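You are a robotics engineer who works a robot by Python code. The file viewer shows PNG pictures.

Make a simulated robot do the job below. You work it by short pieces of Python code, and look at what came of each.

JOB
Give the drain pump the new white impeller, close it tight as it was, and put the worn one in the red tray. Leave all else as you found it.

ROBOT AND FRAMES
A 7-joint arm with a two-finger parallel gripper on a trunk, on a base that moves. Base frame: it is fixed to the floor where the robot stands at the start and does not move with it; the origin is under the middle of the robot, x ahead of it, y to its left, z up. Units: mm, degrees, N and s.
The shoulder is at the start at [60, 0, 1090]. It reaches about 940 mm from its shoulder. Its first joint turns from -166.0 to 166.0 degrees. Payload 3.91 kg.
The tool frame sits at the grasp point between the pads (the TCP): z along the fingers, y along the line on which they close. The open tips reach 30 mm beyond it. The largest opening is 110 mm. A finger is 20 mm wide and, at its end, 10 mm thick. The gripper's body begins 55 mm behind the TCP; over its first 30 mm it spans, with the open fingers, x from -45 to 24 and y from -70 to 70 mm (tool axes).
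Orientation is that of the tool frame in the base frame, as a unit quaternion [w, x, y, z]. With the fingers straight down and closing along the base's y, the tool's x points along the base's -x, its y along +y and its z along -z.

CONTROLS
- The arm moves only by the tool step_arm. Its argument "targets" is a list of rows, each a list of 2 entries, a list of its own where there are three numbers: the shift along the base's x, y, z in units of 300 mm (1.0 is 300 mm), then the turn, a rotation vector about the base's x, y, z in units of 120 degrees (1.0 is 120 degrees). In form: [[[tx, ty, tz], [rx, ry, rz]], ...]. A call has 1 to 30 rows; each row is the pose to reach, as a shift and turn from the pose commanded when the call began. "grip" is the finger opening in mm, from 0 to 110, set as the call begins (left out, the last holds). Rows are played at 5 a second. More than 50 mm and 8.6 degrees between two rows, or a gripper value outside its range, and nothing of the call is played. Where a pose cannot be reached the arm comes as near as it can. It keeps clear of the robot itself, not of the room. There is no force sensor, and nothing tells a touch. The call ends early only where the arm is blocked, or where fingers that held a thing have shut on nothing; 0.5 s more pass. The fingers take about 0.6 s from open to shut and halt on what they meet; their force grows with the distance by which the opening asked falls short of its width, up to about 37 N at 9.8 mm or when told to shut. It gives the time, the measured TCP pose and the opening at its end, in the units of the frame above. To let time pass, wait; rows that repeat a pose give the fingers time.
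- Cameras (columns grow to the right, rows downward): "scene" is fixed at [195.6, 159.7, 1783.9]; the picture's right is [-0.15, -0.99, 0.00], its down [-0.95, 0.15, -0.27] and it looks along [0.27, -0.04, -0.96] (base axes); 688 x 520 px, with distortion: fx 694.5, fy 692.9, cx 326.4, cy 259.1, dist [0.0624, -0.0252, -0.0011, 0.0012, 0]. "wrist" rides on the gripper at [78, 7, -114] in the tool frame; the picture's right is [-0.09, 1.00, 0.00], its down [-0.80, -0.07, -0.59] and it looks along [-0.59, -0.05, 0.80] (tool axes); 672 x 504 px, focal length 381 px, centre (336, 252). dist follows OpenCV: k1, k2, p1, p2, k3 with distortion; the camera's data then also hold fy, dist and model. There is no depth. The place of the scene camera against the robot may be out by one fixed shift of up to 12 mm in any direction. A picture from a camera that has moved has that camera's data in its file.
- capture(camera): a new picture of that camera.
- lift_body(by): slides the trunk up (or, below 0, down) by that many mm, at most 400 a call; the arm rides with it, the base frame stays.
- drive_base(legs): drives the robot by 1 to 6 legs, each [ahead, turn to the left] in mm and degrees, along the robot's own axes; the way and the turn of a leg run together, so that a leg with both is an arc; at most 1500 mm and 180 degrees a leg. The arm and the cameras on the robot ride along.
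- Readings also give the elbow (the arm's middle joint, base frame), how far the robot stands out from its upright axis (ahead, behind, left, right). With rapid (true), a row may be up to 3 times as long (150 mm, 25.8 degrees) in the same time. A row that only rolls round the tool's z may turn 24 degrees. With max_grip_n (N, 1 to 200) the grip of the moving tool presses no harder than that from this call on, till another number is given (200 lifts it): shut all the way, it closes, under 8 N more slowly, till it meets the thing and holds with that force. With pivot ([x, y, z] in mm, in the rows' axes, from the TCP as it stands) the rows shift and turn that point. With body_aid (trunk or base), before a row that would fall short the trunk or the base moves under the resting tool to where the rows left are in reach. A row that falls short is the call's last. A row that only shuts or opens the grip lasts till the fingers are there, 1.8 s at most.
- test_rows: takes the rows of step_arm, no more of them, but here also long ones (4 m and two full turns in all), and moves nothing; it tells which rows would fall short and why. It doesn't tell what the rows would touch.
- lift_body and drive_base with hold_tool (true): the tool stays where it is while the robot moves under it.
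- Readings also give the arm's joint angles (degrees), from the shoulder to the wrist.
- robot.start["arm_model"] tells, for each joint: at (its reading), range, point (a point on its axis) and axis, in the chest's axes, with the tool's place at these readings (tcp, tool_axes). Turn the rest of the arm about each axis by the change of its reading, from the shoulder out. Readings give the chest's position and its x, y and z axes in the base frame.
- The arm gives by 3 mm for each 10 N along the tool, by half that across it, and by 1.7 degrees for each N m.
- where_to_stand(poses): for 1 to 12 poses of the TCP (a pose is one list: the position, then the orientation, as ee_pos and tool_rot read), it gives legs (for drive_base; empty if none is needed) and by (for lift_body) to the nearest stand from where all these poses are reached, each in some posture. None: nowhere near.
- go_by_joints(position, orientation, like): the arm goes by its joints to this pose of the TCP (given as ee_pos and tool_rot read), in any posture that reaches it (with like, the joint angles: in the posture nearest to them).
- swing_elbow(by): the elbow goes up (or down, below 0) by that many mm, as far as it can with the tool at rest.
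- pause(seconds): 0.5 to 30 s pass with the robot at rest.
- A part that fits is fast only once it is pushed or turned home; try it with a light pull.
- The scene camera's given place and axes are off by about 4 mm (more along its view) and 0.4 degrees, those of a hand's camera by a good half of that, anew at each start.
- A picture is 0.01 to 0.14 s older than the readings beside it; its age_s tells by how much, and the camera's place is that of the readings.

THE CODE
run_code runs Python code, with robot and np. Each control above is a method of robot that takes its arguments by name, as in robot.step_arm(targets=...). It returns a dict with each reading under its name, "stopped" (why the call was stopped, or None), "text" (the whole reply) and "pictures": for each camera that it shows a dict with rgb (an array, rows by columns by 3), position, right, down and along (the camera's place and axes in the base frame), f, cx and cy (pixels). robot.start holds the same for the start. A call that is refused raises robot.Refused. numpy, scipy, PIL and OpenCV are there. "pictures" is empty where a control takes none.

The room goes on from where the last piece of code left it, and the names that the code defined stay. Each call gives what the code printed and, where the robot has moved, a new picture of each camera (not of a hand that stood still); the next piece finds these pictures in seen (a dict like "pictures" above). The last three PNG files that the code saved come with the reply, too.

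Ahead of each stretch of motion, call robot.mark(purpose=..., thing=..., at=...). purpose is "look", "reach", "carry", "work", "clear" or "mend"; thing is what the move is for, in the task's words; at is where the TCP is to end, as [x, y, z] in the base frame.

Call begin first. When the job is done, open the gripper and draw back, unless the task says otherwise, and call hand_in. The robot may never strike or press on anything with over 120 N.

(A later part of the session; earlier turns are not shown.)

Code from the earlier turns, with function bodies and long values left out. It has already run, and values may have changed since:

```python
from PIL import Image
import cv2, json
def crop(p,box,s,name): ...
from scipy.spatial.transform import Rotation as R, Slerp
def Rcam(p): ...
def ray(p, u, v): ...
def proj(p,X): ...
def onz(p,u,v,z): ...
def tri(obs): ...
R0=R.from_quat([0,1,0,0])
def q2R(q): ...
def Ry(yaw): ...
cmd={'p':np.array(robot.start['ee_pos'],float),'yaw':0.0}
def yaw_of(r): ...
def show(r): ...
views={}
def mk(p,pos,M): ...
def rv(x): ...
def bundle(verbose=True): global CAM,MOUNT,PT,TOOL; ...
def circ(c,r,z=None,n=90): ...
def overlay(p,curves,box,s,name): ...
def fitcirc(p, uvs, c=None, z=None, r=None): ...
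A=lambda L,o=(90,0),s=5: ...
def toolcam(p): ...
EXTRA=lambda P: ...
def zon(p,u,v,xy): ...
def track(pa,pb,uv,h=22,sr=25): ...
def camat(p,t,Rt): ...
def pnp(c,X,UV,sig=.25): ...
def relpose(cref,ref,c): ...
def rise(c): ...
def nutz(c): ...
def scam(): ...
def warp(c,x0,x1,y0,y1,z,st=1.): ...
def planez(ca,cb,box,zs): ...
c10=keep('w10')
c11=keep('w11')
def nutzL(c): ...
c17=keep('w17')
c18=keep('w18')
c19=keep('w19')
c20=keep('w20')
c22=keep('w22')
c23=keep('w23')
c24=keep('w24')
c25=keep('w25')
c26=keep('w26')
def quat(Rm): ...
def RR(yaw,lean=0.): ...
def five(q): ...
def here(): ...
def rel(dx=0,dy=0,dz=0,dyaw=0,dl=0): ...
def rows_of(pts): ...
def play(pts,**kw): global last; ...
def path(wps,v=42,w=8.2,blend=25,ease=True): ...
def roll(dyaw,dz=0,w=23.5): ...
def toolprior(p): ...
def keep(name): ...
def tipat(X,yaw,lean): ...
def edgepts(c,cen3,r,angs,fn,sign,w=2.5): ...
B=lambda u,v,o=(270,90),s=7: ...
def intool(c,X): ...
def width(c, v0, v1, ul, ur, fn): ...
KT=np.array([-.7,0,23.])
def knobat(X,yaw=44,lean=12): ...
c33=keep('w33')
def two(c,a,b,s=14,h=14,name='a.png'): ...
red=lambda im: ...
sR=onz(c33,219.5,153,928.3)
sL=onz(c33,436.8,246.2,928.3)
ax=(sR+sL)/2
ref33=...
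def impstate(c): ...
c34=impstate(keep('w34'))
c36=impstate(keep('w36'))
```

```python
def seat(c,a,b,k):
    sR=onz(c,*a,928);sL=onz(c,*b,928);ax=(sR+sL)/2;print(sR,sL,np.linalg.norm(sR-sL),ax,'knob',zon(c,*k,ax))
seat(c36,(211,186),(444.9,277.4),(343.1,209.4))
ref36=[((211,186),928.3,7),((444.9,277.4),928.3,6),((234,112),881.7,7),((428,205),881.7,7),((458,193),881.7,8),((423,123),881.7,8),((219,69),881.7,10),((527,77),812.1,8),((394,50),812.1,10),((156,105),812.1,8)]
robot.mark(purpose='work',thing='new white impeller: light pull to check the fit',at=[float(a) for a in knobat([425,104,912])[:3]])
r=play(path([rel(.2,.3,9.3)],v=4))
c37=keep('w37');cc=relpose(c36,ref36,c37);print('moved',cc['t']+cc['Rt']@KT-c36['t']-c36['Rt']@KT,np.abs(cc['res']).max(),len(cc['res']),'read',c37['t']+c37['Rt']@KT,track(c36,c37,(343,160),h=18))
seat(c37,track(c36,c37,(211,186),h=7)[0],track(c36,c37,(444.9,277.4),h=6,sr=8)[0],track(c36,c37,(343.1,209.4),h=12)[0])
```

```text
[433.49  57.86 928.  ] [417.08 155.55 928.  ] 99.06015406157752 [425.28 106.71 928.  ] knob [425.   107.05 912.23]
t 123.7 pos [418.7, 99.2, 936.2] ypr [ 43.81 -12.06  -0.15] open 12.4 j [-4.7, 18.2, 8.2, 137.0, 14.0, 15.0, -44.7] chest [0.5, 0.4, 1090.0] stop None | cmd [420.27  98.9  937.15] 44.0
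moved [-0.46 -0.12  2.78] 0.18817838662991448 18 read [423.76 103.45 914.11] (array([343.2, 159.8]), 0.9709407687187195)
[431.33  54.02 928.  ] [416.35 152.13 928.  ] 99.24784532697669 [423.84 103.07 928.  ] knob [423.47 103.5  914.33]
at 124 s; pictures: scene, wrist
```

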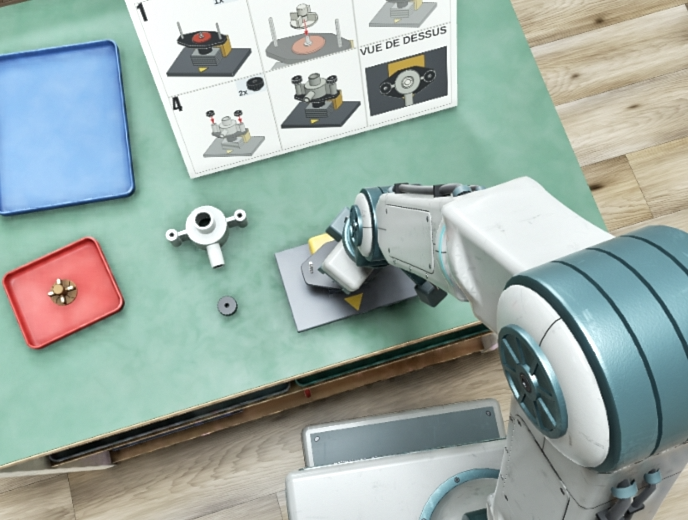

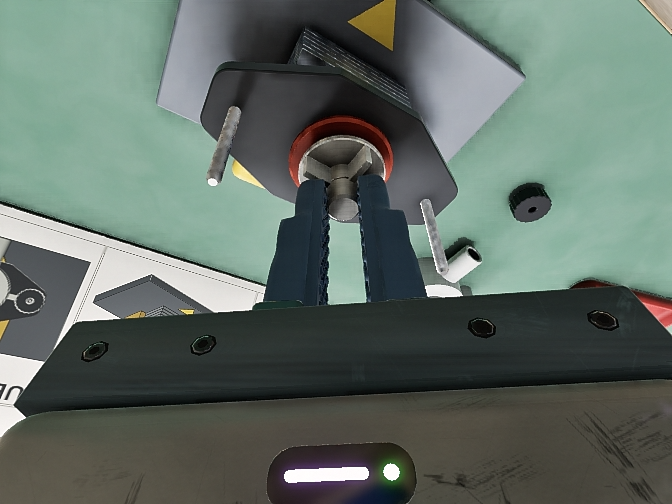

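```python
def ecc(pa,pb,box):
    a=cv2.cvtColor(pa['rgb'],cv2.COLOR_RGB2GRAY).astype(np.float32);b=cv2.cvtColor(pb['rgb'],cv2.COLOR_RGB2GRAY).astype(np.float32)
    u0,v0,u1,v1=box;W=np.array([[1,0,u0],[0,1,v0]],np.float32)
    s,W=cv2.findTransformECC(a[v0:v1,u0:u1],b,W,cv2.MOTION_TRANSLATION,(3,200,1e-6),None,3);return np.round([W[0,2]-u0,W[1,2]-v0,s],2)
for nm,box in dict(vane=(330,143,350,172),crackL=(306,153,326,166),crackR=(358,148,374,168),discedge=(315,130,370,150),farvane=(337,218,353,230),studR=(202,170,246,242),studL=(443,155,492,222),tri=(305,12,365,70),seal=(300,118,385,134)).items():
    print(nm,ecc(c24,c25,box),ecc(c25,c26,box) if nm in('vane','crackL','crackR','farvane') else '')
# seat height: disc edge against seal edge, same axis, true radii
for nm,c,y,K in (('worn c24',c24,9,[424.7,104,889]),('worn c25',c25,9,[425,104.1,889]),('worn c23',c23,9,[425,103.5,889.5]),('new c36',c36,44,[425,106.9,889.5]),('new c37',c37,44,[423.6,103.4,891.5])):
    angs=[a+y for a in range(100,262,3)]
    Es=edgepts(c,[K[0],K[1],883.5],24,[a+y for a in range(85,276,3)],red,-1,w=2.5);fs=fitcirc(c,Es,z=883.5)
    ratio=lambda im:(im[...,0]-im[...,1])/(im[...,0]+im[...,1]+8)
    Ed=edgepts(c,K,19,angs,ratio,1,w=1.8)
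    zs=np.arange(885,896,.05);e=[np.mean([(np.linalg.norm(onz(c,*p,z)[:2]-fs[0])-19*fs[2]/23.9)**2 for p in Ed]) for z in zs]
    print(nm,fs,'disc z',zs[np.argmin(e)],np.sqrt(min(e)))
```

```text
vane [-0.51 -0.65  0.97] [ 0.   -0.08  0.99]
crackL [-0.18 -0.57  0.94] [ 0.03 -0.06  0.95]
crackR [-0.52 -0.02  0.95] [-0.02  0.08  0.96]
discedge [-0.23 -0.9   0.92] 
Traceback (most recent call last):
  File "code53", line 7, in <module>
    print(nm,ecc(c24,c25,box),ecc(c25,c26,box) if nm in('vane','crackL','crackR','farvane') else '')
                              ~~~^^^^^^^^^^^^^
  File "code53", line 5, in ecc
    s,W=cv2.findTransformECC(a[v0:v1,u0:u1],b,W,cv2.MOTION_TRANSLATION,(3,200,1e-6),None,3);return np.round([W[0,2]-u0,W[1,2]-v0,s],2)
        ~~~~~~~~~~~~~~~~~~~~^^^^^^^^^^^^^^^^^^^^^^^^^^^^^^^^^^^^^^^^^^^^^^^^^^^^^^^^^^^^^^^
cv2.error: OpenCV(4.12.0) /io/opencv/modules/video/src/ecc.cpp:589: error: (-7:Iterations do not converge) The algorithm stopped before its convergence. The correlation is going to be minimized. Images may be uncorrelated or non-overlapped in function 'findTransformECC'
at 124 s; pictures: none, as the robot has not moved
```

```python
for nm,box in dict(studR=(202,170,246,242),studL=(443,155,492,222),tri=(305,12,365,70),seal=(300,116,385,133),nutR=(25,98,95,160),nutL=(594,76,665,135)).items():
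    try: print(nm,ecc(c24,c25,box))
    except Exception as e: print(nm,'x')
for nm,c,y,K in (('worn c24',c24,9,[424.7,104,889]),('worn c25',c25,9,[425,104.1,889]),('worn c23',c23,9,[425,103.5,889.5]),('new c36',c36,44,[425,106.9,889.5]),('new c37',c37,44,[423.6,103.4,891.5])):
    angs=[a+y for a in range(100,262,3)]
    Es=edgepts(c,[K[0],K[1],883.5],24,[a+y for a in range(85,276,3)],red,-1,w=2.5);fs=fitcirc(c,Es,z=883.5)
    ratio=lambda im:(im[...,0]-im[...,1])/(im[...,0]+im[...,1]+8)
    Ed=edgepts(c,K,19,angs,ratio,1,w=1.8)
    zs=np.arange(885,896,.05);e=[np.mean([(np.linalg.norm(onz(c,*p,z)[:2]-fs[0])-19*fs[2]/23.9)**2 for p in Ed]) for z in zs]
    print(nm,fs,'disc z',zs[np.argmin(e)],np.sqrt(min(e)))
br=lambda c:(255*(c['rgb']/255.)**.6).astype(np.uint8)
o=Image.new('RGB',(1400,840))
for i,c in enumerate((c24,c25)): o.paste(Image.fromarray(br(c)).crop((292,115,392,235)).resize((700,840),Image.LANCZOS),(700*i,0))
o.save('a.png')
```

```text
studR [-0.3  -0.89  0.98]
studL [-0.28 -0.81  0.99]
tri [-0.17 -0.69  1.  ]
seal [-0.28 -0.73  0.99]
nutR [-0.1  -0.76  1.  ]
nutL [-0.01 -0.62  1.  ]
worn c24 (array([425.1, 104.1]), 883.5, np.float64(23.932009752534057), np.float64(0.07224785222329574)) disc z 887.249999999998 0.36278546507958276
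worn c25 (array([425.07, 104.02]), 883.5, np.float64(23.917483734880417), np.float64(0.060577991818345236)) disc z 887.4999999999977 0.34061256371179904
worn c23 (array([425.38, 103.49]), 883.5, np.float64(23.90448539796297), np.float64(0.06802919548772554)) disc z 887.5499999999977 0.30638938247479763
new c36 (array([425.59, 107.05]), 883.5, np.float64(23.947627163697636), np.float64(0.18397745375271046)) disc z 886.9999999999982 0.19853598454177934
new c37 (array([424.21, 103.7 ]), 883.5, np.float64(23.672194238150507), np.float64(0.17422099285157783)) disc z 888.8499999999965 0.296394238630872
at 124 s; pictures: a.png
```

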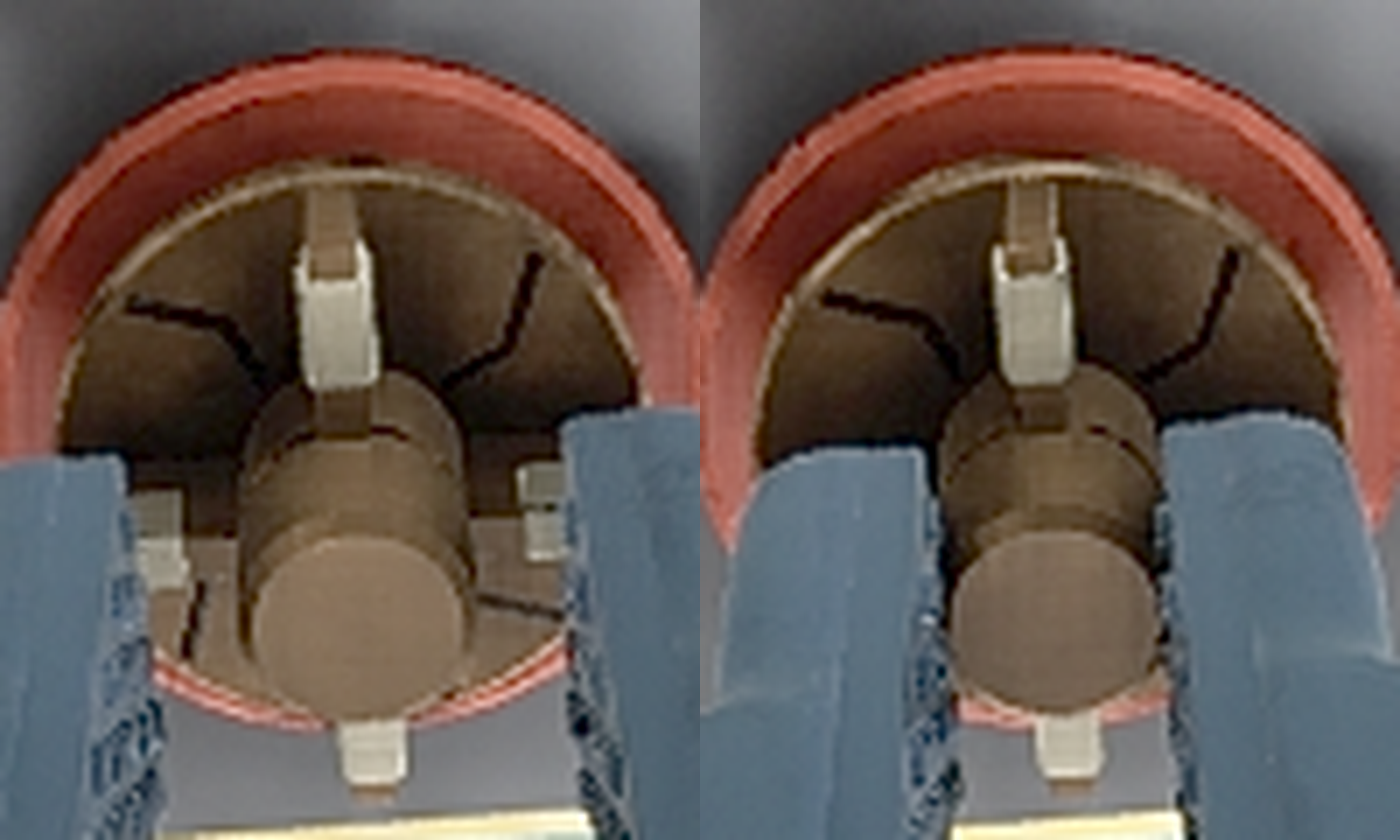

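```python
def relpose(cref,ref,c):
    X=np.array([onz(cref,*uv,z) for uv,z,h in ref]);UV=[];ok=[]
    for (uv,z,h),x in zip(ref,X):
        d=np.round(proj(c,x)[0]-uv).astype(int);sh={'rgb':np.roll(c['rgb'],(-d[1],-d[0]),(0,1))}
        t,s=track(cref,sh,uv,h=h,sr=8);UV.append(t+d);ok.append(s>.8)
    ok=np.array(ok);return pnp(c,X[ok],np.array(UV)[ok])
impstate(camat(views['w36'],*toolprior(views['w36'])));impstate(c37)
robot.mark(purpose='work',thing='new white impeller: lift clear and press home again',at=[float(a) for a in knobat([425,104,912])[:3]])
r=play(path([knobat([424.4,102.7,931])],v=8))
c38=impstate(keep('w38'))
```

```text
knob(nominal) [424.92 104.16 912.45] res 0.43 9 in hand [341.7 208. ] [342.6 160. ] cmd knob [424.2 102.7 914.8] read [424.13 104.4  911.91]
  knob(nominal) [424.47 103.99 915.18] res 0.39 9 in hand [342.5 207.8] [342.8 159.8] cmd knob [424.2 102.7 914.8] read [423.76 103.45 914.11]
t 124.7 pos [419.8, 99.2, 951.2] ypr [ 43.81 -11.96  -0.11] open 12.3 j [-5.4, 16.0, 7.5, 136.5, 13.2, 17.8, -43.7] chest [0.5, 0.4, 1090.0] stop None | cmd [420.47  98.9  953.35] 44.0
  knob(nominal) [424.03 104.07 929.69] res 0.37 10 in hand [343.7 209.2] [342.8 159.8] cmd knob [424.4 102.7 931. ] read [423.94 103.7  929.11]
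at 125 s; pictures: scene, wrist
```

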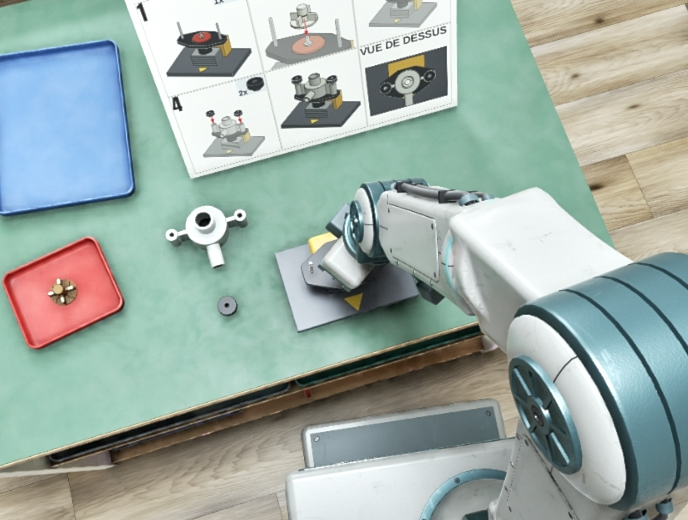

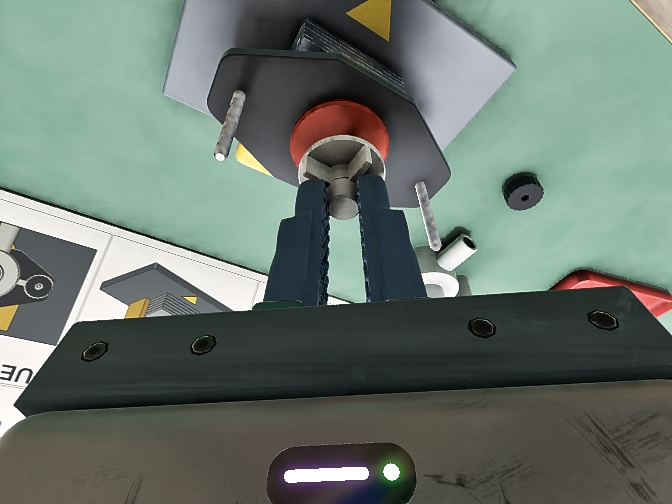

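```python
robot.mark(purpose='work',thing='new white impeller: press home',at=[float(a) for a in knobat([425,104,912])[:3]])
r=play(path([knobat([424.5,102.3,920])],v=6))
c39=impstate(keep('w39'))
if (c39['t']+c39['Rt']@KT)[2]<921.8:
    r=play(path([knobat([424.5,102.3,900.5])],v=4.5))
    c40=impstate(keep('w40'))
    crop(c40,(200,80,480,300),5,'a.png')
```

```text
t 125.8 pos [420.0, 99.9, 940.7] ypr [ 43.81 -11.96  -0.11] open 12.3 j [-4.8, 17.8, 8.0, 136.7, 13.6, 15.9, -44.4] chest [0.8, 0.4, 1090.0] stop None | cmd [420.57  98.5  942.35] 44.0
  knob(nominal) [424.96 103.57 918.64] res 0.25 9 in hand [343.5 209.2] [342.8 159.8] cmd knob [424.5 102.3 920. ] read [424.45 103.76 918.28]
t 127.4 pos [419.3, 99.6, 933.8] ypr [ 43.85 -12.58  -0.11] open 12.3 j [-3.6, 19.1, 9.2, 136.8, 14.2, 14.1, -45.3] chest [-1.7, 0.8, 1090.0] stop None | cmd [420.57  98.5  922.85] 44.0
  knob(nominal) [425.17 104.11 912.2 ] res 7.52 10 in hand [342.1 208. ] [342.8 159.8] cmd knob [424.5 102.3 900.5] read [424.24 103.83 911.32]
at 127 s; pictures: scene, wrist, a.png
```

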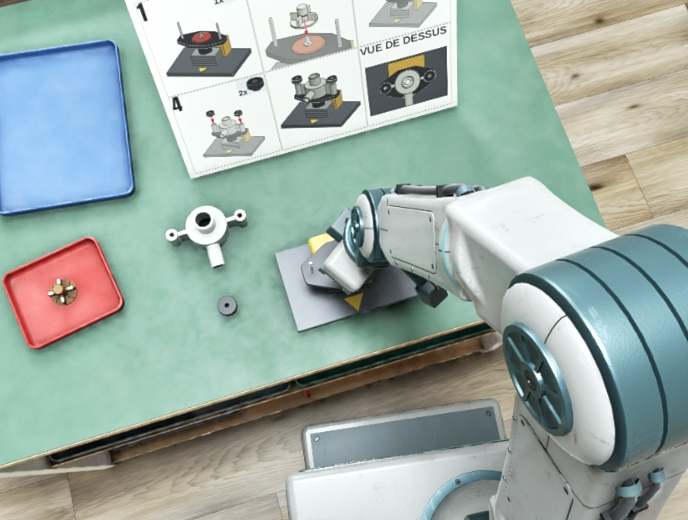

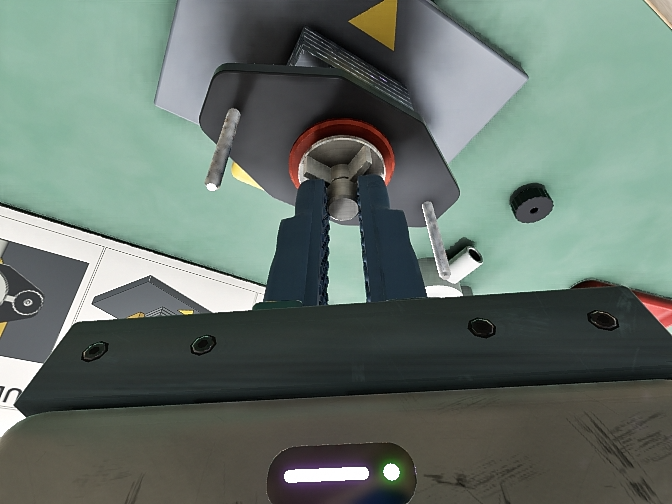

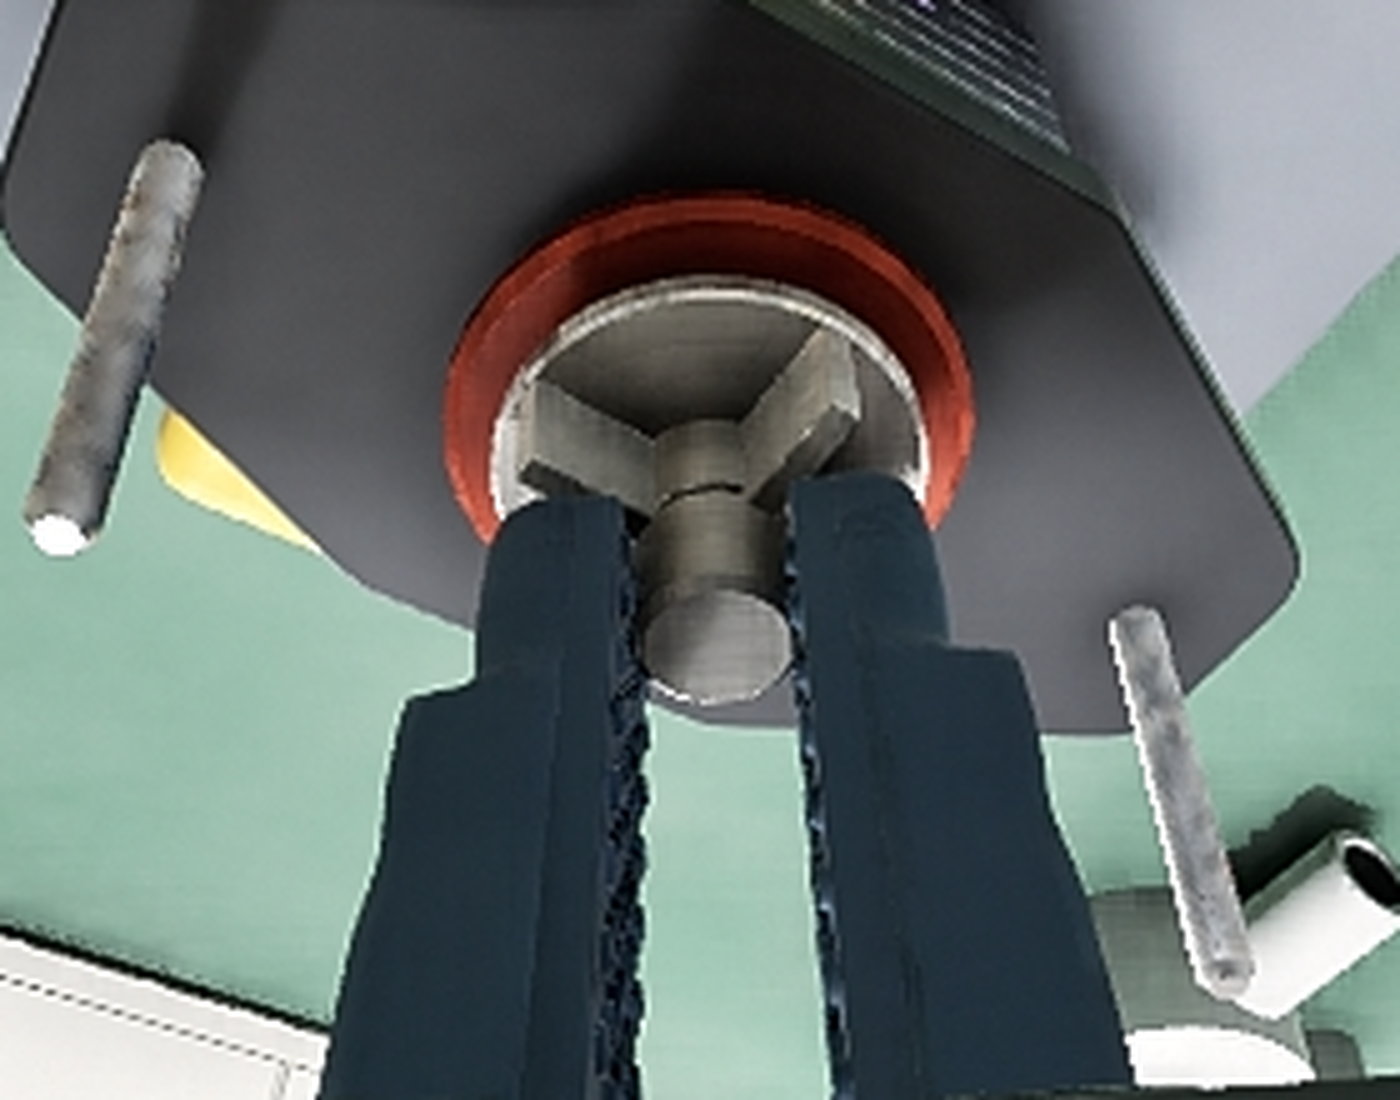

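```python
def discz(c,y,K):
    Es=edgepts(c,[K[0],K[1],883.5],24,[a+y for a in range(85,276,3)],red,-1,w=2.5);fs=fitcirc(c,Es,z=883.5)
    Ed=edgepts(c,[*fs[0],K[2]],19,[a+y for a in range(100,262,3)],ratio,1,w=2.5)
    zs=np.arange(885,896,.05);e=[np.median([(np.linalg.norm(onz(c,*p,z)[:2]-fs[0])-19*fs[2]/23.9)**2 for p in Ed]) for z in zs]
    print(fs,'disc z',zs[np.argmin(e)],np.sqrt(min(e)))
discz(c40,44,[425.3,104.5,888])
robot.mark(purpose='work',thing='new white impeller: light pull to check the fit',at=[float(a) for a in knobat([425,104,915])[:3]])
r=play(path([knobat([424.7,102.8,911.3])],v=6))
c41=impstate(keep('w41'));discz(c41,44,[425.3,104.5,888])
r=play([here(),here(),rel(dz=1.5),rel(dz=3),rel(dz=4.5)],grip=0,max_grip_n=1)
c42=impstate(keep('w42'));discz(c42,44,[425.3,104.5,889])
crop(c42,(200,80,480,300),5,'a.png')
```

```text
(array([425.53, 104.74]), 883.5, np.float64(23.842034708394177), np.float64(0.15727919169347782)) disc z 887.199999999998 0.11262171930614731
t 128.4 pos [419.5, 99.8, 933.9] ypr [ 43.7  -12.07  -0.14] open 12.3 j [-4.6, 18.8, 8.4, 136.8, 13.8, 14.7, -44.4] chest [0.2, 0.2, 1089.8] stop None | cmd [420.77  99.   933.65] 44.0
  knob(nominal) [425.15 104.13 912.24] res 0.43 9 in hand [342.3 208.2] [342.6 159.8] cmd knob [424.7 102.8 911.3] read [424.31 104.4  912.28]
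(array([425.53, 104.76]), 883.5, np.float64(23.857378429538496), np.float64(0.16307295741029956)) disc z 887.149999999998 0.10872102171008136
t 130.1 pos [420.2, 99.9, 936.9] ypr [ 44.05 -11.9    0.02] open 13.7 j [-4.2, 18.5, 8.6, 136.7, 13.8, 15.3, -44.8] chest [0.0, 0.2, 1089.9] stop None | cmd [420.77  99.   938.15] 44.0
  knob(nominal) [425.2  104.43 914.37] res 0.44 9 in hand [340.7 204.6] [341.6 157. ] cmd knob [424.7 102.8 915.8] read [424.81 104.43 914.69]
(array([425.57, 104.78]), 883.5, np.float64(23.863613281803648), np.float64(0.15920974956260828)) disc z 887.0999999999981 0.09976148215746311
at 130 s; pictures: scene, wrist, a.png
```

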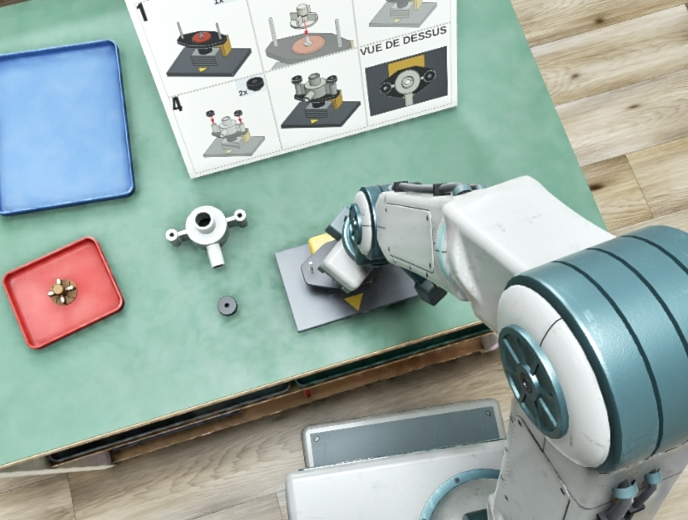

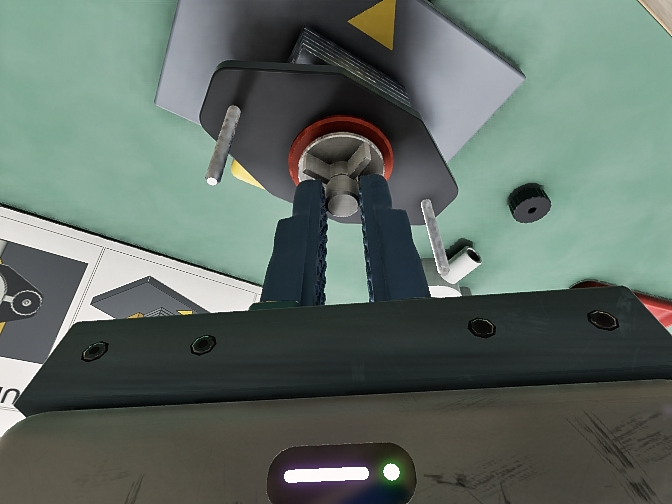

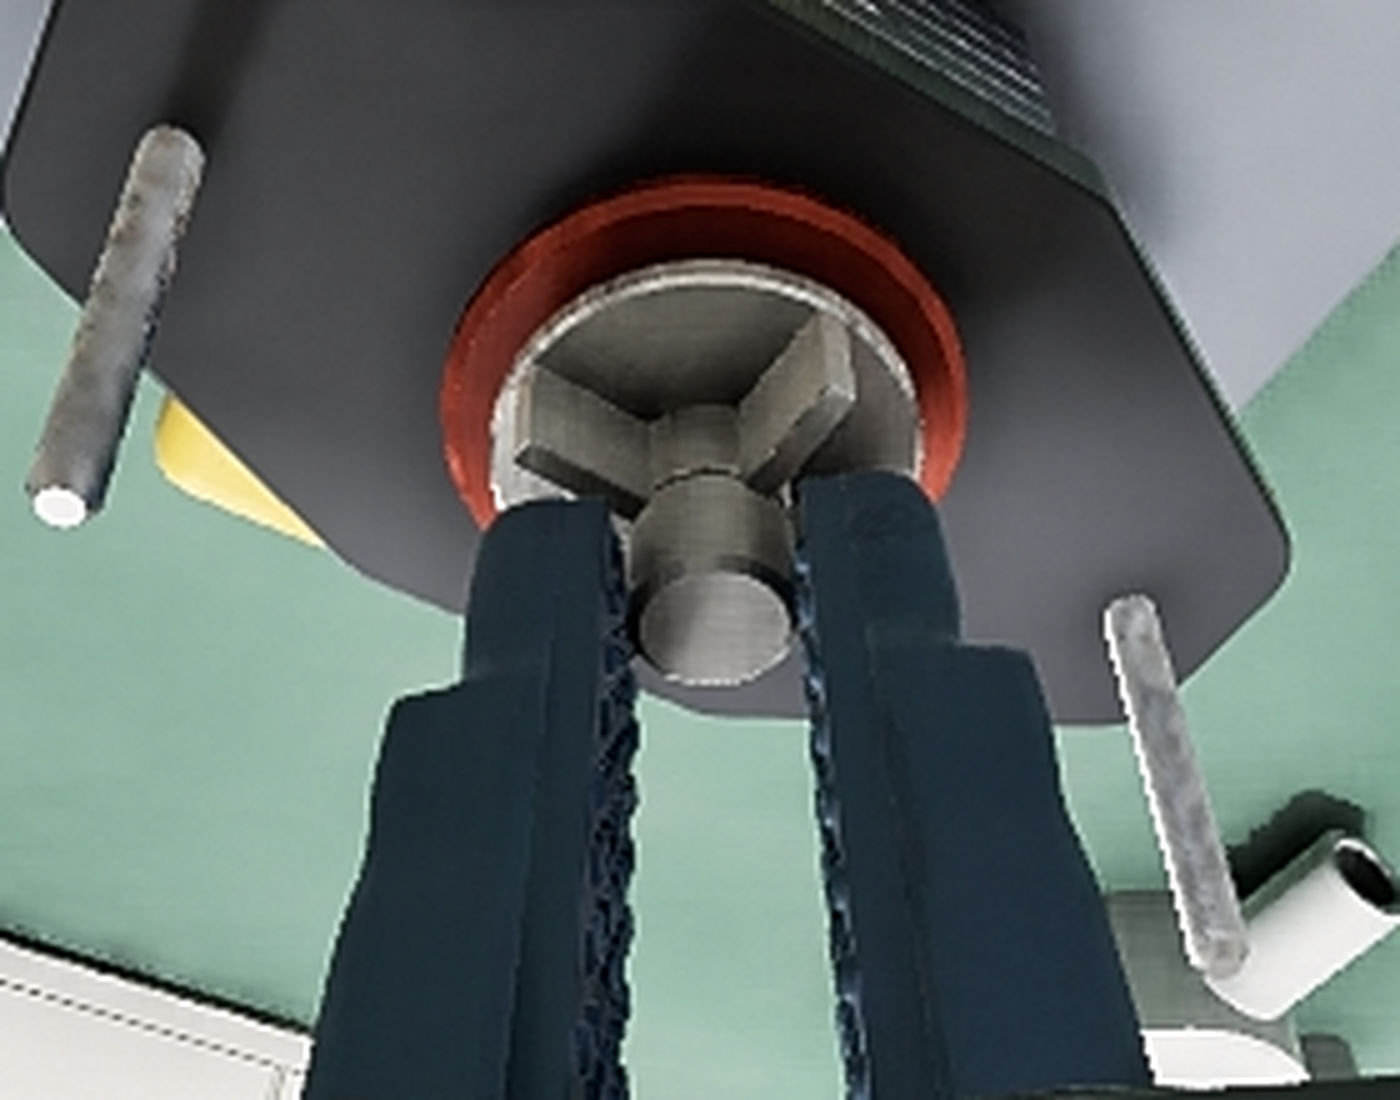

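```python
robot.mark(purpose='clear',thing='new white impeller',at=[422,101,990])
r=play([here()],grip=30,max_grip_n=200)
c43=keep('w43');discz(c43,44,[425.3,104.5,888])
robot.mark(purpose='reach',thing='pump cover',at=[521.4,291.2,867.5])
r=play(path([rel(0,0,62),(470,200,1000,24,4),(520.3,290.2,945,9.5,0),(520.3,290.2,868,9.5,0)],blend=25,v=38),grip=42)
c44=keep('w44');print(c44['t'],track(c22,c44,(461.4,184),h=16),track(c22,c44,(225.2,199.6),h=16),track(c19,c44,(343.7,223),h=30))
```

```text
t 130.4 pos [420.9, 99.5, 938.1] ypr [ 43.95 -12.11  -0.06] open 29.8 j [-4.3, 18.4, 8.6, 136.6, 13.8, 15.4, -44.7] chest [-0.3, 0.1, 1090.0] stop None | cmd [420.77  99.   938.15] 44.0
(array([425.34, 104.25]), 883.5, np.float64(23.97834013640893), np.float64(0.13576529161551165)) disc z 886.7999999999984 0.09886334552643744
t 133.3 pos [518.8, 294.5, 866.1] ypr [ 9.64 -0.22 -0.13] open 41.8 j [-35.4, 46.2, -3.8, 96.2, 4.3, 37.5, 19.7] chest [-0.3, 0.1, 1089.7] stop None | cmd [520.3 290.2 868. ] 9.5
[518.95 294.56 866.15] (array([454.2, 189.2]), 0.9699294567108154) (array([219.8, 204.4]), 0.9708366990089417) (array([335.9, 228.6]), 0.9377438426017761)
at 133 s; pictures: scene, wrist
```

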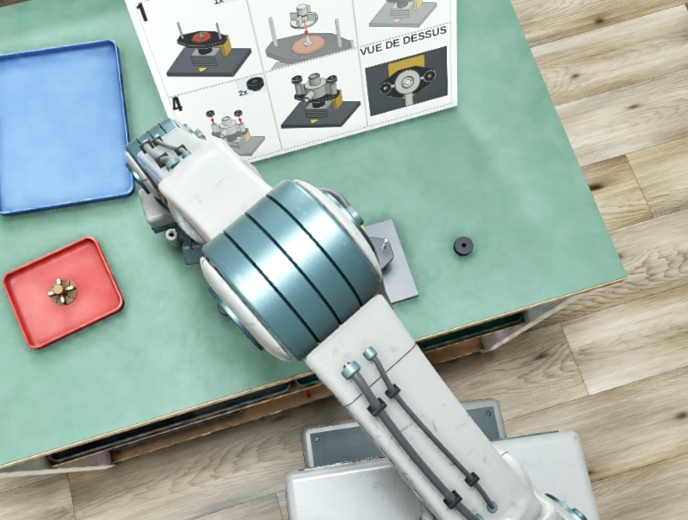

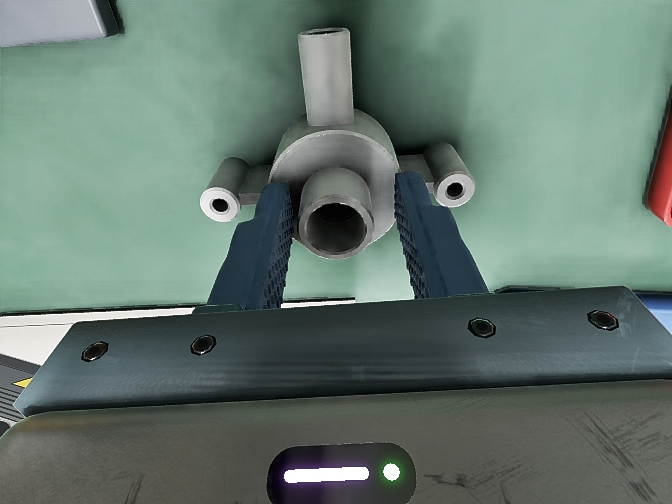

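```python
r=play([rel(2.3,-2.8,.6)])
r=play([here()],grip=0)
c45=keep('w45');print(c45['t'],track(c20,c45,(462,184),h=16),track(c20,c45,(226,200),h=16),track(c19,c45,(343.7,223),h=30))
robot.mark(purpose='carry',thing='pump cover',at=[425,104,949.5])
r=play(path([rel(dz=70),(500,250,1018,9.3,0),(425,103,1022,9.2,0),(425,103,1005,9.2,0)],blend=25,v=38))
c46=keep('w46');print(c46['t'],track(c20,c46,(462,184),h=16),track(c20,c46,(226,200),h=16))
crop(c46,(170,0,520,270),4,'a.png')
```

```text
t 133.9 pos [520.8, 291.0, 867.1] ypr [ 9.76 -0.22 -0.13] open 41.8 j [-35.0, 46.2, -3.8, 96.2, 4.3, 37.6, 19.3] chest [-0.2, 0.2, 1089.7] stop None | cmd [522.6 287.4 868.6] 9.5
t 134.5 pos [521.1, 290.9, 867.0] ypr [ 9.76 -0.22 -0.13] open 27.8 j [-35.0, 46.2, -3.8, 96.1, 4.3, 37.6, 19.3] chest [-0.3, 0.2, 1089.7] stop None | cmd [522.6 287.4 868.6] 9.5
[521.28 290.95 866.97] (array([461.8, 184.2]), 0.9461255073547363) (array([225.6, 199.2]), 0.9110432267189026) (array([343.7, 223. ]), 0.957778811454773)
t 137.1 pos [425.0, 103.0, 1005.3] ypr [9.18 0.22 0.13] open 27.8 j [-22.6, 13.1, -7.7, 126.2, 2.9, 40.9, 3.7] chest [0.0, 0.3, 1089.7] stop None | cmd [ 425.  103. 1005.] 9.2
[ 425.62  103.14 1005.73] (array([461.8, 184.2]), 0.9932093024253845) (array([225.8, 199.8]), 0.9850127100944519)
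at 137 s; pictures: scene, wrist, a.png
```

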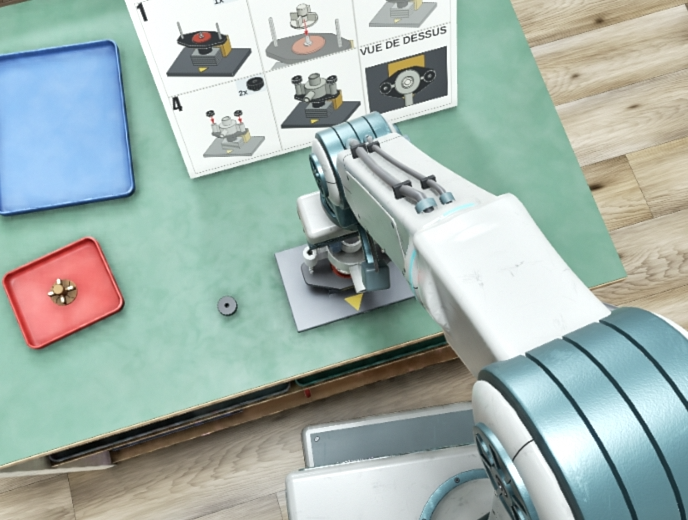

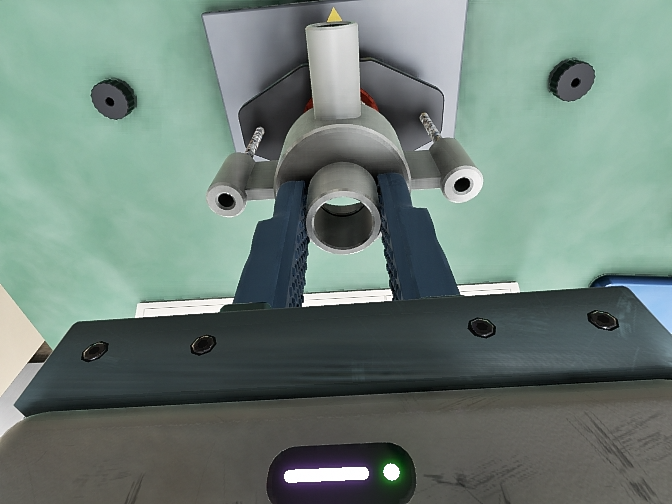

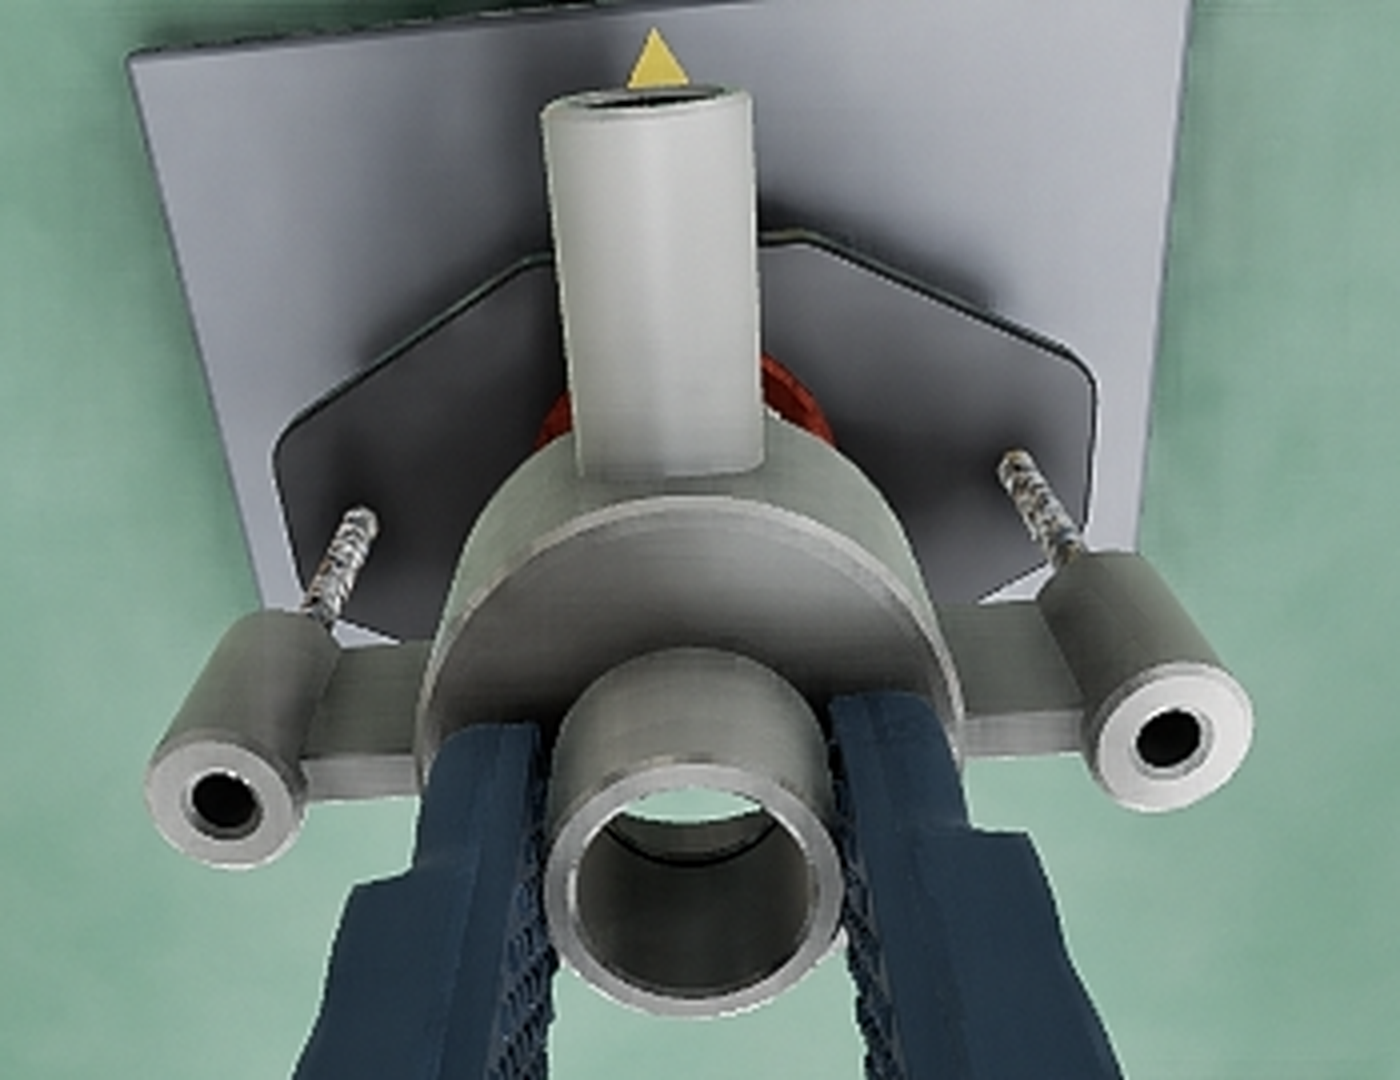

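```python
def gray(im): return cv2.cvtColor(im,cv2.COLOR_RGB2GRAY).astype(np.float32)
def relpose2(cref,Xs,c,it=2,thr=.7,verbose=False):
    cc=c
    for _ in range(it):
        X=[];UV=[];S=[]
        for x,h in Xs:
            st=.2;sr=5
            uv=proj(cc,x)[0]
            if not(8<uv[0]<664 and 6<uv[1]<290): S.append(-1);continue
            T=gray(warp(cref,x[0]-h,x[0]+h,x[1]-h,x[1]+h,x[2],st));I=gray(warp(cc,x[0]-h-sr,x[0]+h+sr,x[1]-h-sr,x[1]+h+sr,x[2],st))
            _,s,_,l=cv2.minMaxLoc(cv2.matchTemplate(I,T,cv2.TM_CCOEFF_NORMED));S.append(round(s,2))
            if s>thr: X.append(x);UV.append(proj(cc,[x[0]+sr-l[1]*st,x[1]+sr-l[0]*st,x[2]])[0])
        cc=pnp(c,np.array(X),np.array(UV))
    if verbose: print(S,cc['res'])
    return cc
def ypr(c): return (R.from_matrix(c['Rt'])*R0.inv()).as_euler('ZYX',degrees=True)
F23=[(onz(c23,*uv,z),h) for uv,z,h in [((184,19),812.1,6),((225,130),881.7,6),((456,112),881.7,6),((293,84),881.7,5),((379,77),881.7,5),((247,155),881.7,3.5),((436,142),881.7,3.5),((83,115.5),816.5,15),((601.5,98.5),816.5,15)]]
for nm,c in (('c18',c18),('c19',c19),('c20',c20),('c46',c46)):
    F=F23 if nm in('c20','c46') else F23[:5]+F23[7:]
    cc=relpose2(c23,F,c,verbose=True);print(nm,cc['t'],ypr(cc),'boss bottoms',[cc['t']+cc['Rt']@[0,y,68] for y in(-50,50)])
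```

```text
[0.97, 0.97, 0.97, 0.5, 0.94, 0.99, 0.99] [-0.02  0.2  -0.02 -0.22  0.02  0.06 -0.    0.11 -0.06 -0.08  0.05 -0.04]
c18 [425.33 104.18 950.42] [ 9.45 -0.04  0.03] boss bottoms [array([433.58,  54.91, 882.39]), array([417.16, 153.55, 882.45])]
[0.97, 0.97, 0.97, 0.56, 0.95, 0.99, 0.99] [ 0.24  0.02 -0.13 -0.04  0.19  0.37 -0.14 -0.08 -0.08  0.02 -0.04 -0.1 ]
c19 [425.41 104.31 950.36] [ 9.48 -0.06 -0.04] boss bottoms [array([433.73,  54.95, 882.4 ]), array([417.26, 153.59, 882.33])]
[0.95, 0.98, 0.97, 0.61, 0.87, 0.74, 0.68, 0.98, 0.99] [-0.08 -0.09 -0.06  0.04  0.02 -0.27  1.    0.16 -0.36  0.33  0.17 -0.07
 -0.05  0.01]
c20 [ 426.63  102.09 1012.99] [9.46 0.01 0.05] boss bottoms [array([434.83,  52.83, 944.95]), array([418.38, 151.47, 945.03])]
[0.96, 0.99, 0.97, 0.7, 0.89, 0.76, 0.62, 0.99, 0.99] [ 0.01 -0.03  0.05  0.04  0.03  0.04  0.05  0.05 -0.27  0.01  0.01 -0.02
  0.01 -0.03]
c46 [ 426.09  102.96 1006.31] [9.11 0.1  0.1 ] boss bottoms [array([433.88,  53.68, 938.23]), array([418.04, 152.42, 938.4 ])]
at 137 s; pictures: none, as the robot has not moved
```

```python
def covstate(nm):
    c=keep(nm);cc=relpose2(c23,F23[:3]+F23[4:5]+F23[7:],c);print('  tool',cc['t'],ypr(cc),'bosses',[(cc['t']+cc['Rt']@[0,y,68]).round(2) for y in(-50,50)],'in hand',track(c46,c,(461.8,184.2),h=16)[0],track(c46,c,(225.8,199.8),h=16)[0]);return cc
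r=play(path([rel(-.7,.6,-3,.35),rel(-.7,.6,-13.5,.35)],v=6))
c47=covstate('w47')
```

```text
t 138.4 pos [423.4, 104.6, 990.7] ypr [9.76 0.11 0.01] open 27.8 j [-22.5, 14.8, -7.3, 127.1, 3.2, 38.3, 3.2] chest [-0.3, 0.0, 1089.7] stop None | cmd [424.3 103.6 991.5] 9.5
  tool [425.23 104.54 991.14] [ 9.67  0.2  -0.  ] bosses [array([433.39,  55.2 , 923.15]), array([416.6 , 153.78, 923.14])] in hand [461.8 184.2] [225.8 199.8]
at 138 s; pictures: scene, wrist
```

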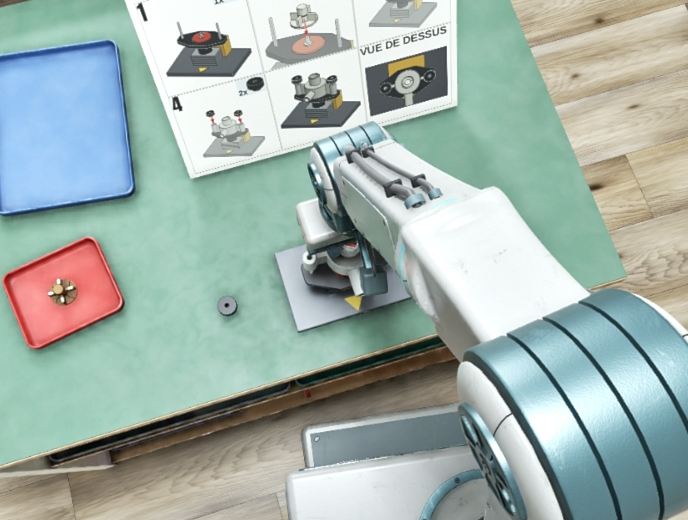

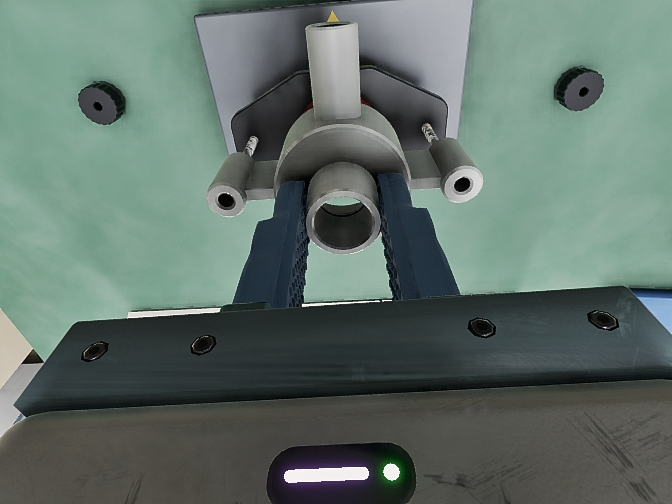

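```python
r=play(path([rel(.4,-.7,-8,-.15),rel(.4,-.7,-45,-.15)],v=10))
c48=covstate('w48')
crop(c48,(170,40,520,290),4,'a.png')
```

```text
t 140.0 pos [423.8, 103.8, 949.7] ypr [ 9.29 -0.1  -0.12] open 27.8 j [-21.7, 20.1, -6.6, 128.8, 4.4, 31.2, 2.5] chest [-0.7, 0.1, 1090.4] stop None | cmd [424.7 102.9 946.5] 9.4
  tool [424.87 103.44 950.  ] [ 9.13 -0.03 -0.06] bosses [array([432.84,  54.  , 882.05]), array([416.98, 152.73, 881.94])] in hand [461.6 184. ] [225.4 199.4]
at 140 s; pictures: scene, wrist, a.png
```

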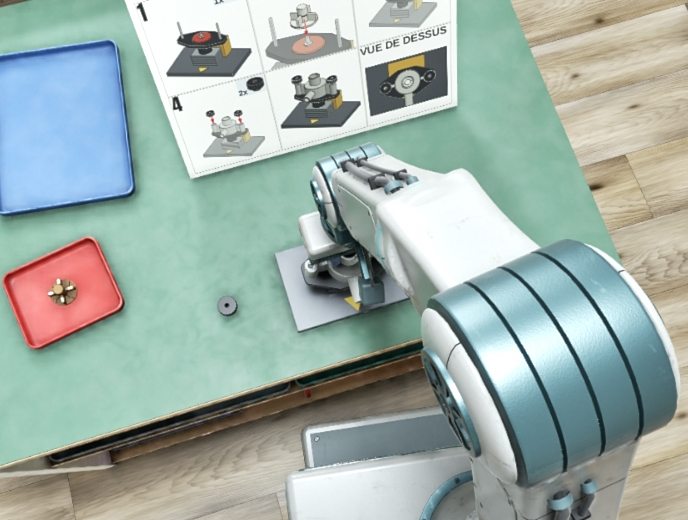

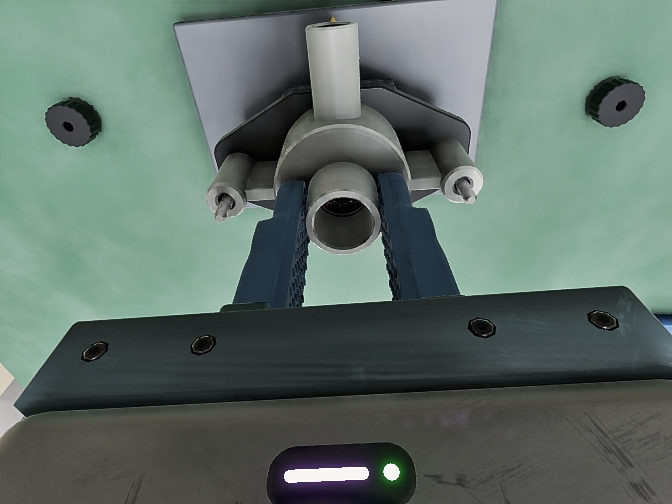

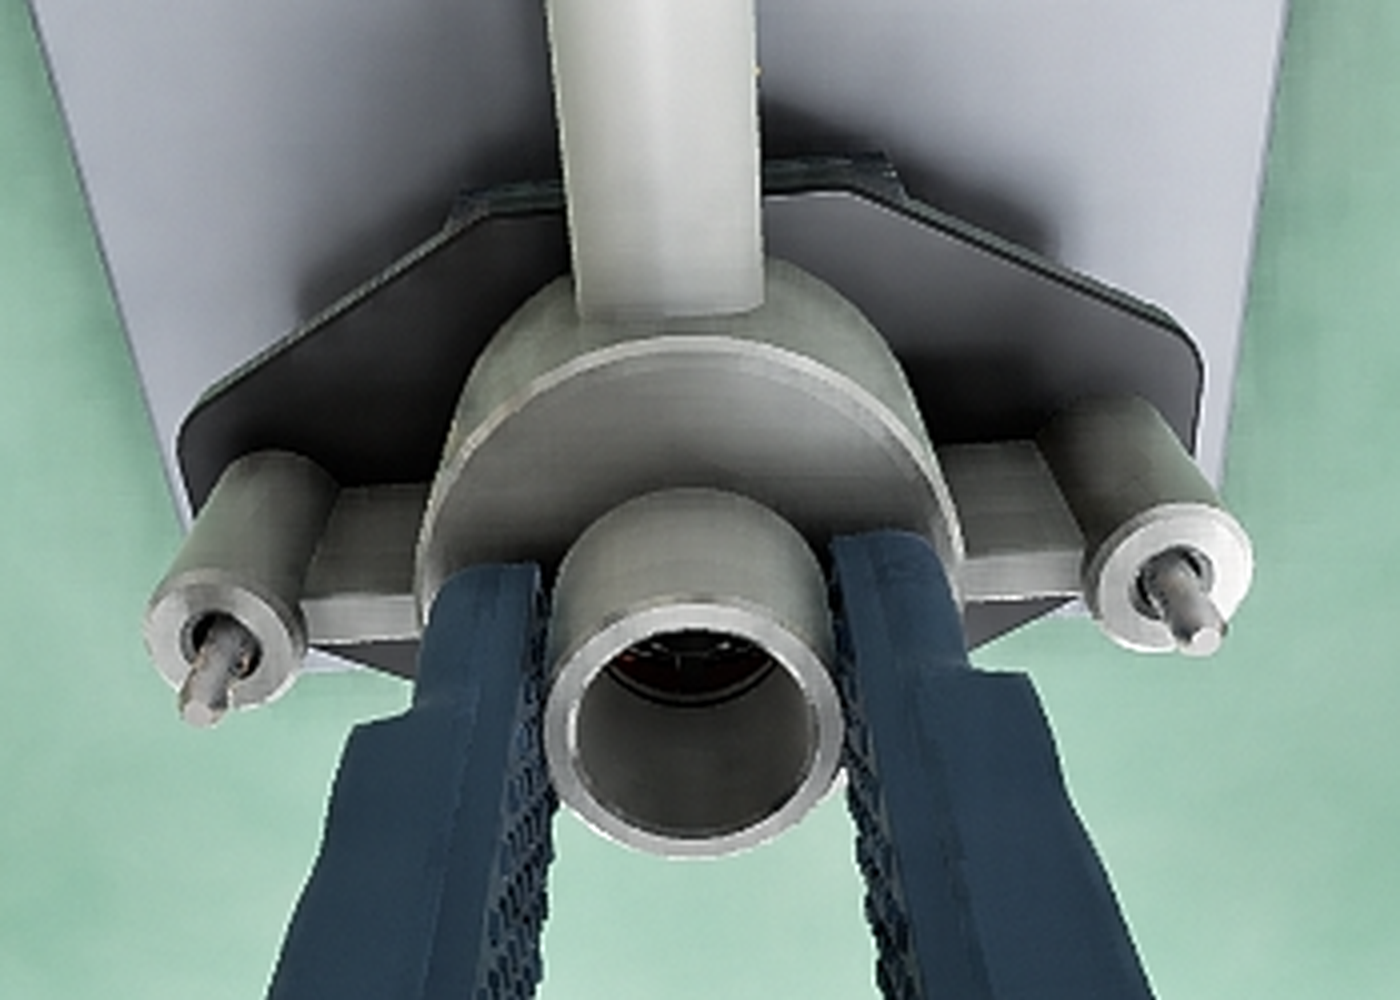

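```python
robot.mark(purpose='clear',thing='pump cover',at=[425,104,1000])
r=play([rel(dz=3.5)],grip=42)
c49=keep('w49')
nR=tri([(c10,345.6,215.6),(c23,83,115.5),(c17,88,111.5),(c11,599.75,196),(c24,54,133)]);print(nR)
robot.mark(purpose='reach',thing='right knurled nut',at=[440.5,-70,836])
r=play(path([rel(dz=55),(438,-60,1005,50,0),(440.3,-70,900,85,0),(440.3,-70,837,92,0)],blend=25,v=38))
c50=keep('w50');print(c50['t'])
crop(c50,(270,150,430,270),6,'a.png')
```

```text
t 140.8 pos [424.8, 104.4, 949.8] ypr [ 9.29 -0.1  -0.24] open 41.8 j [-21.9, 20.0, -6.7, 128.9, 4.3, 31.3, 2.7] chest [0.7, -0.1, 1089.7] stop None | cmd [424.7 102.9 950. ] 9.4
(array([440.66, -69.95, 816.01]), array([0.6 , 0.21, 0.98, 1.15, 0.42]))
t 144.0 pos [439.7, -68.8, 834.7] ypr [92.11  0.    0.  ] open 41.8 j [11.6, 37.4, 1.6, 128.0, -3.9, 14.8, -98.5] chest [0.8, -0.3, 1089.7] stop None | cmd [440.3 -70.  837. ] 92.0
[440.17 -68.05 834.3 ]
at 144 s; pictures: scene, wrist, a.png
```

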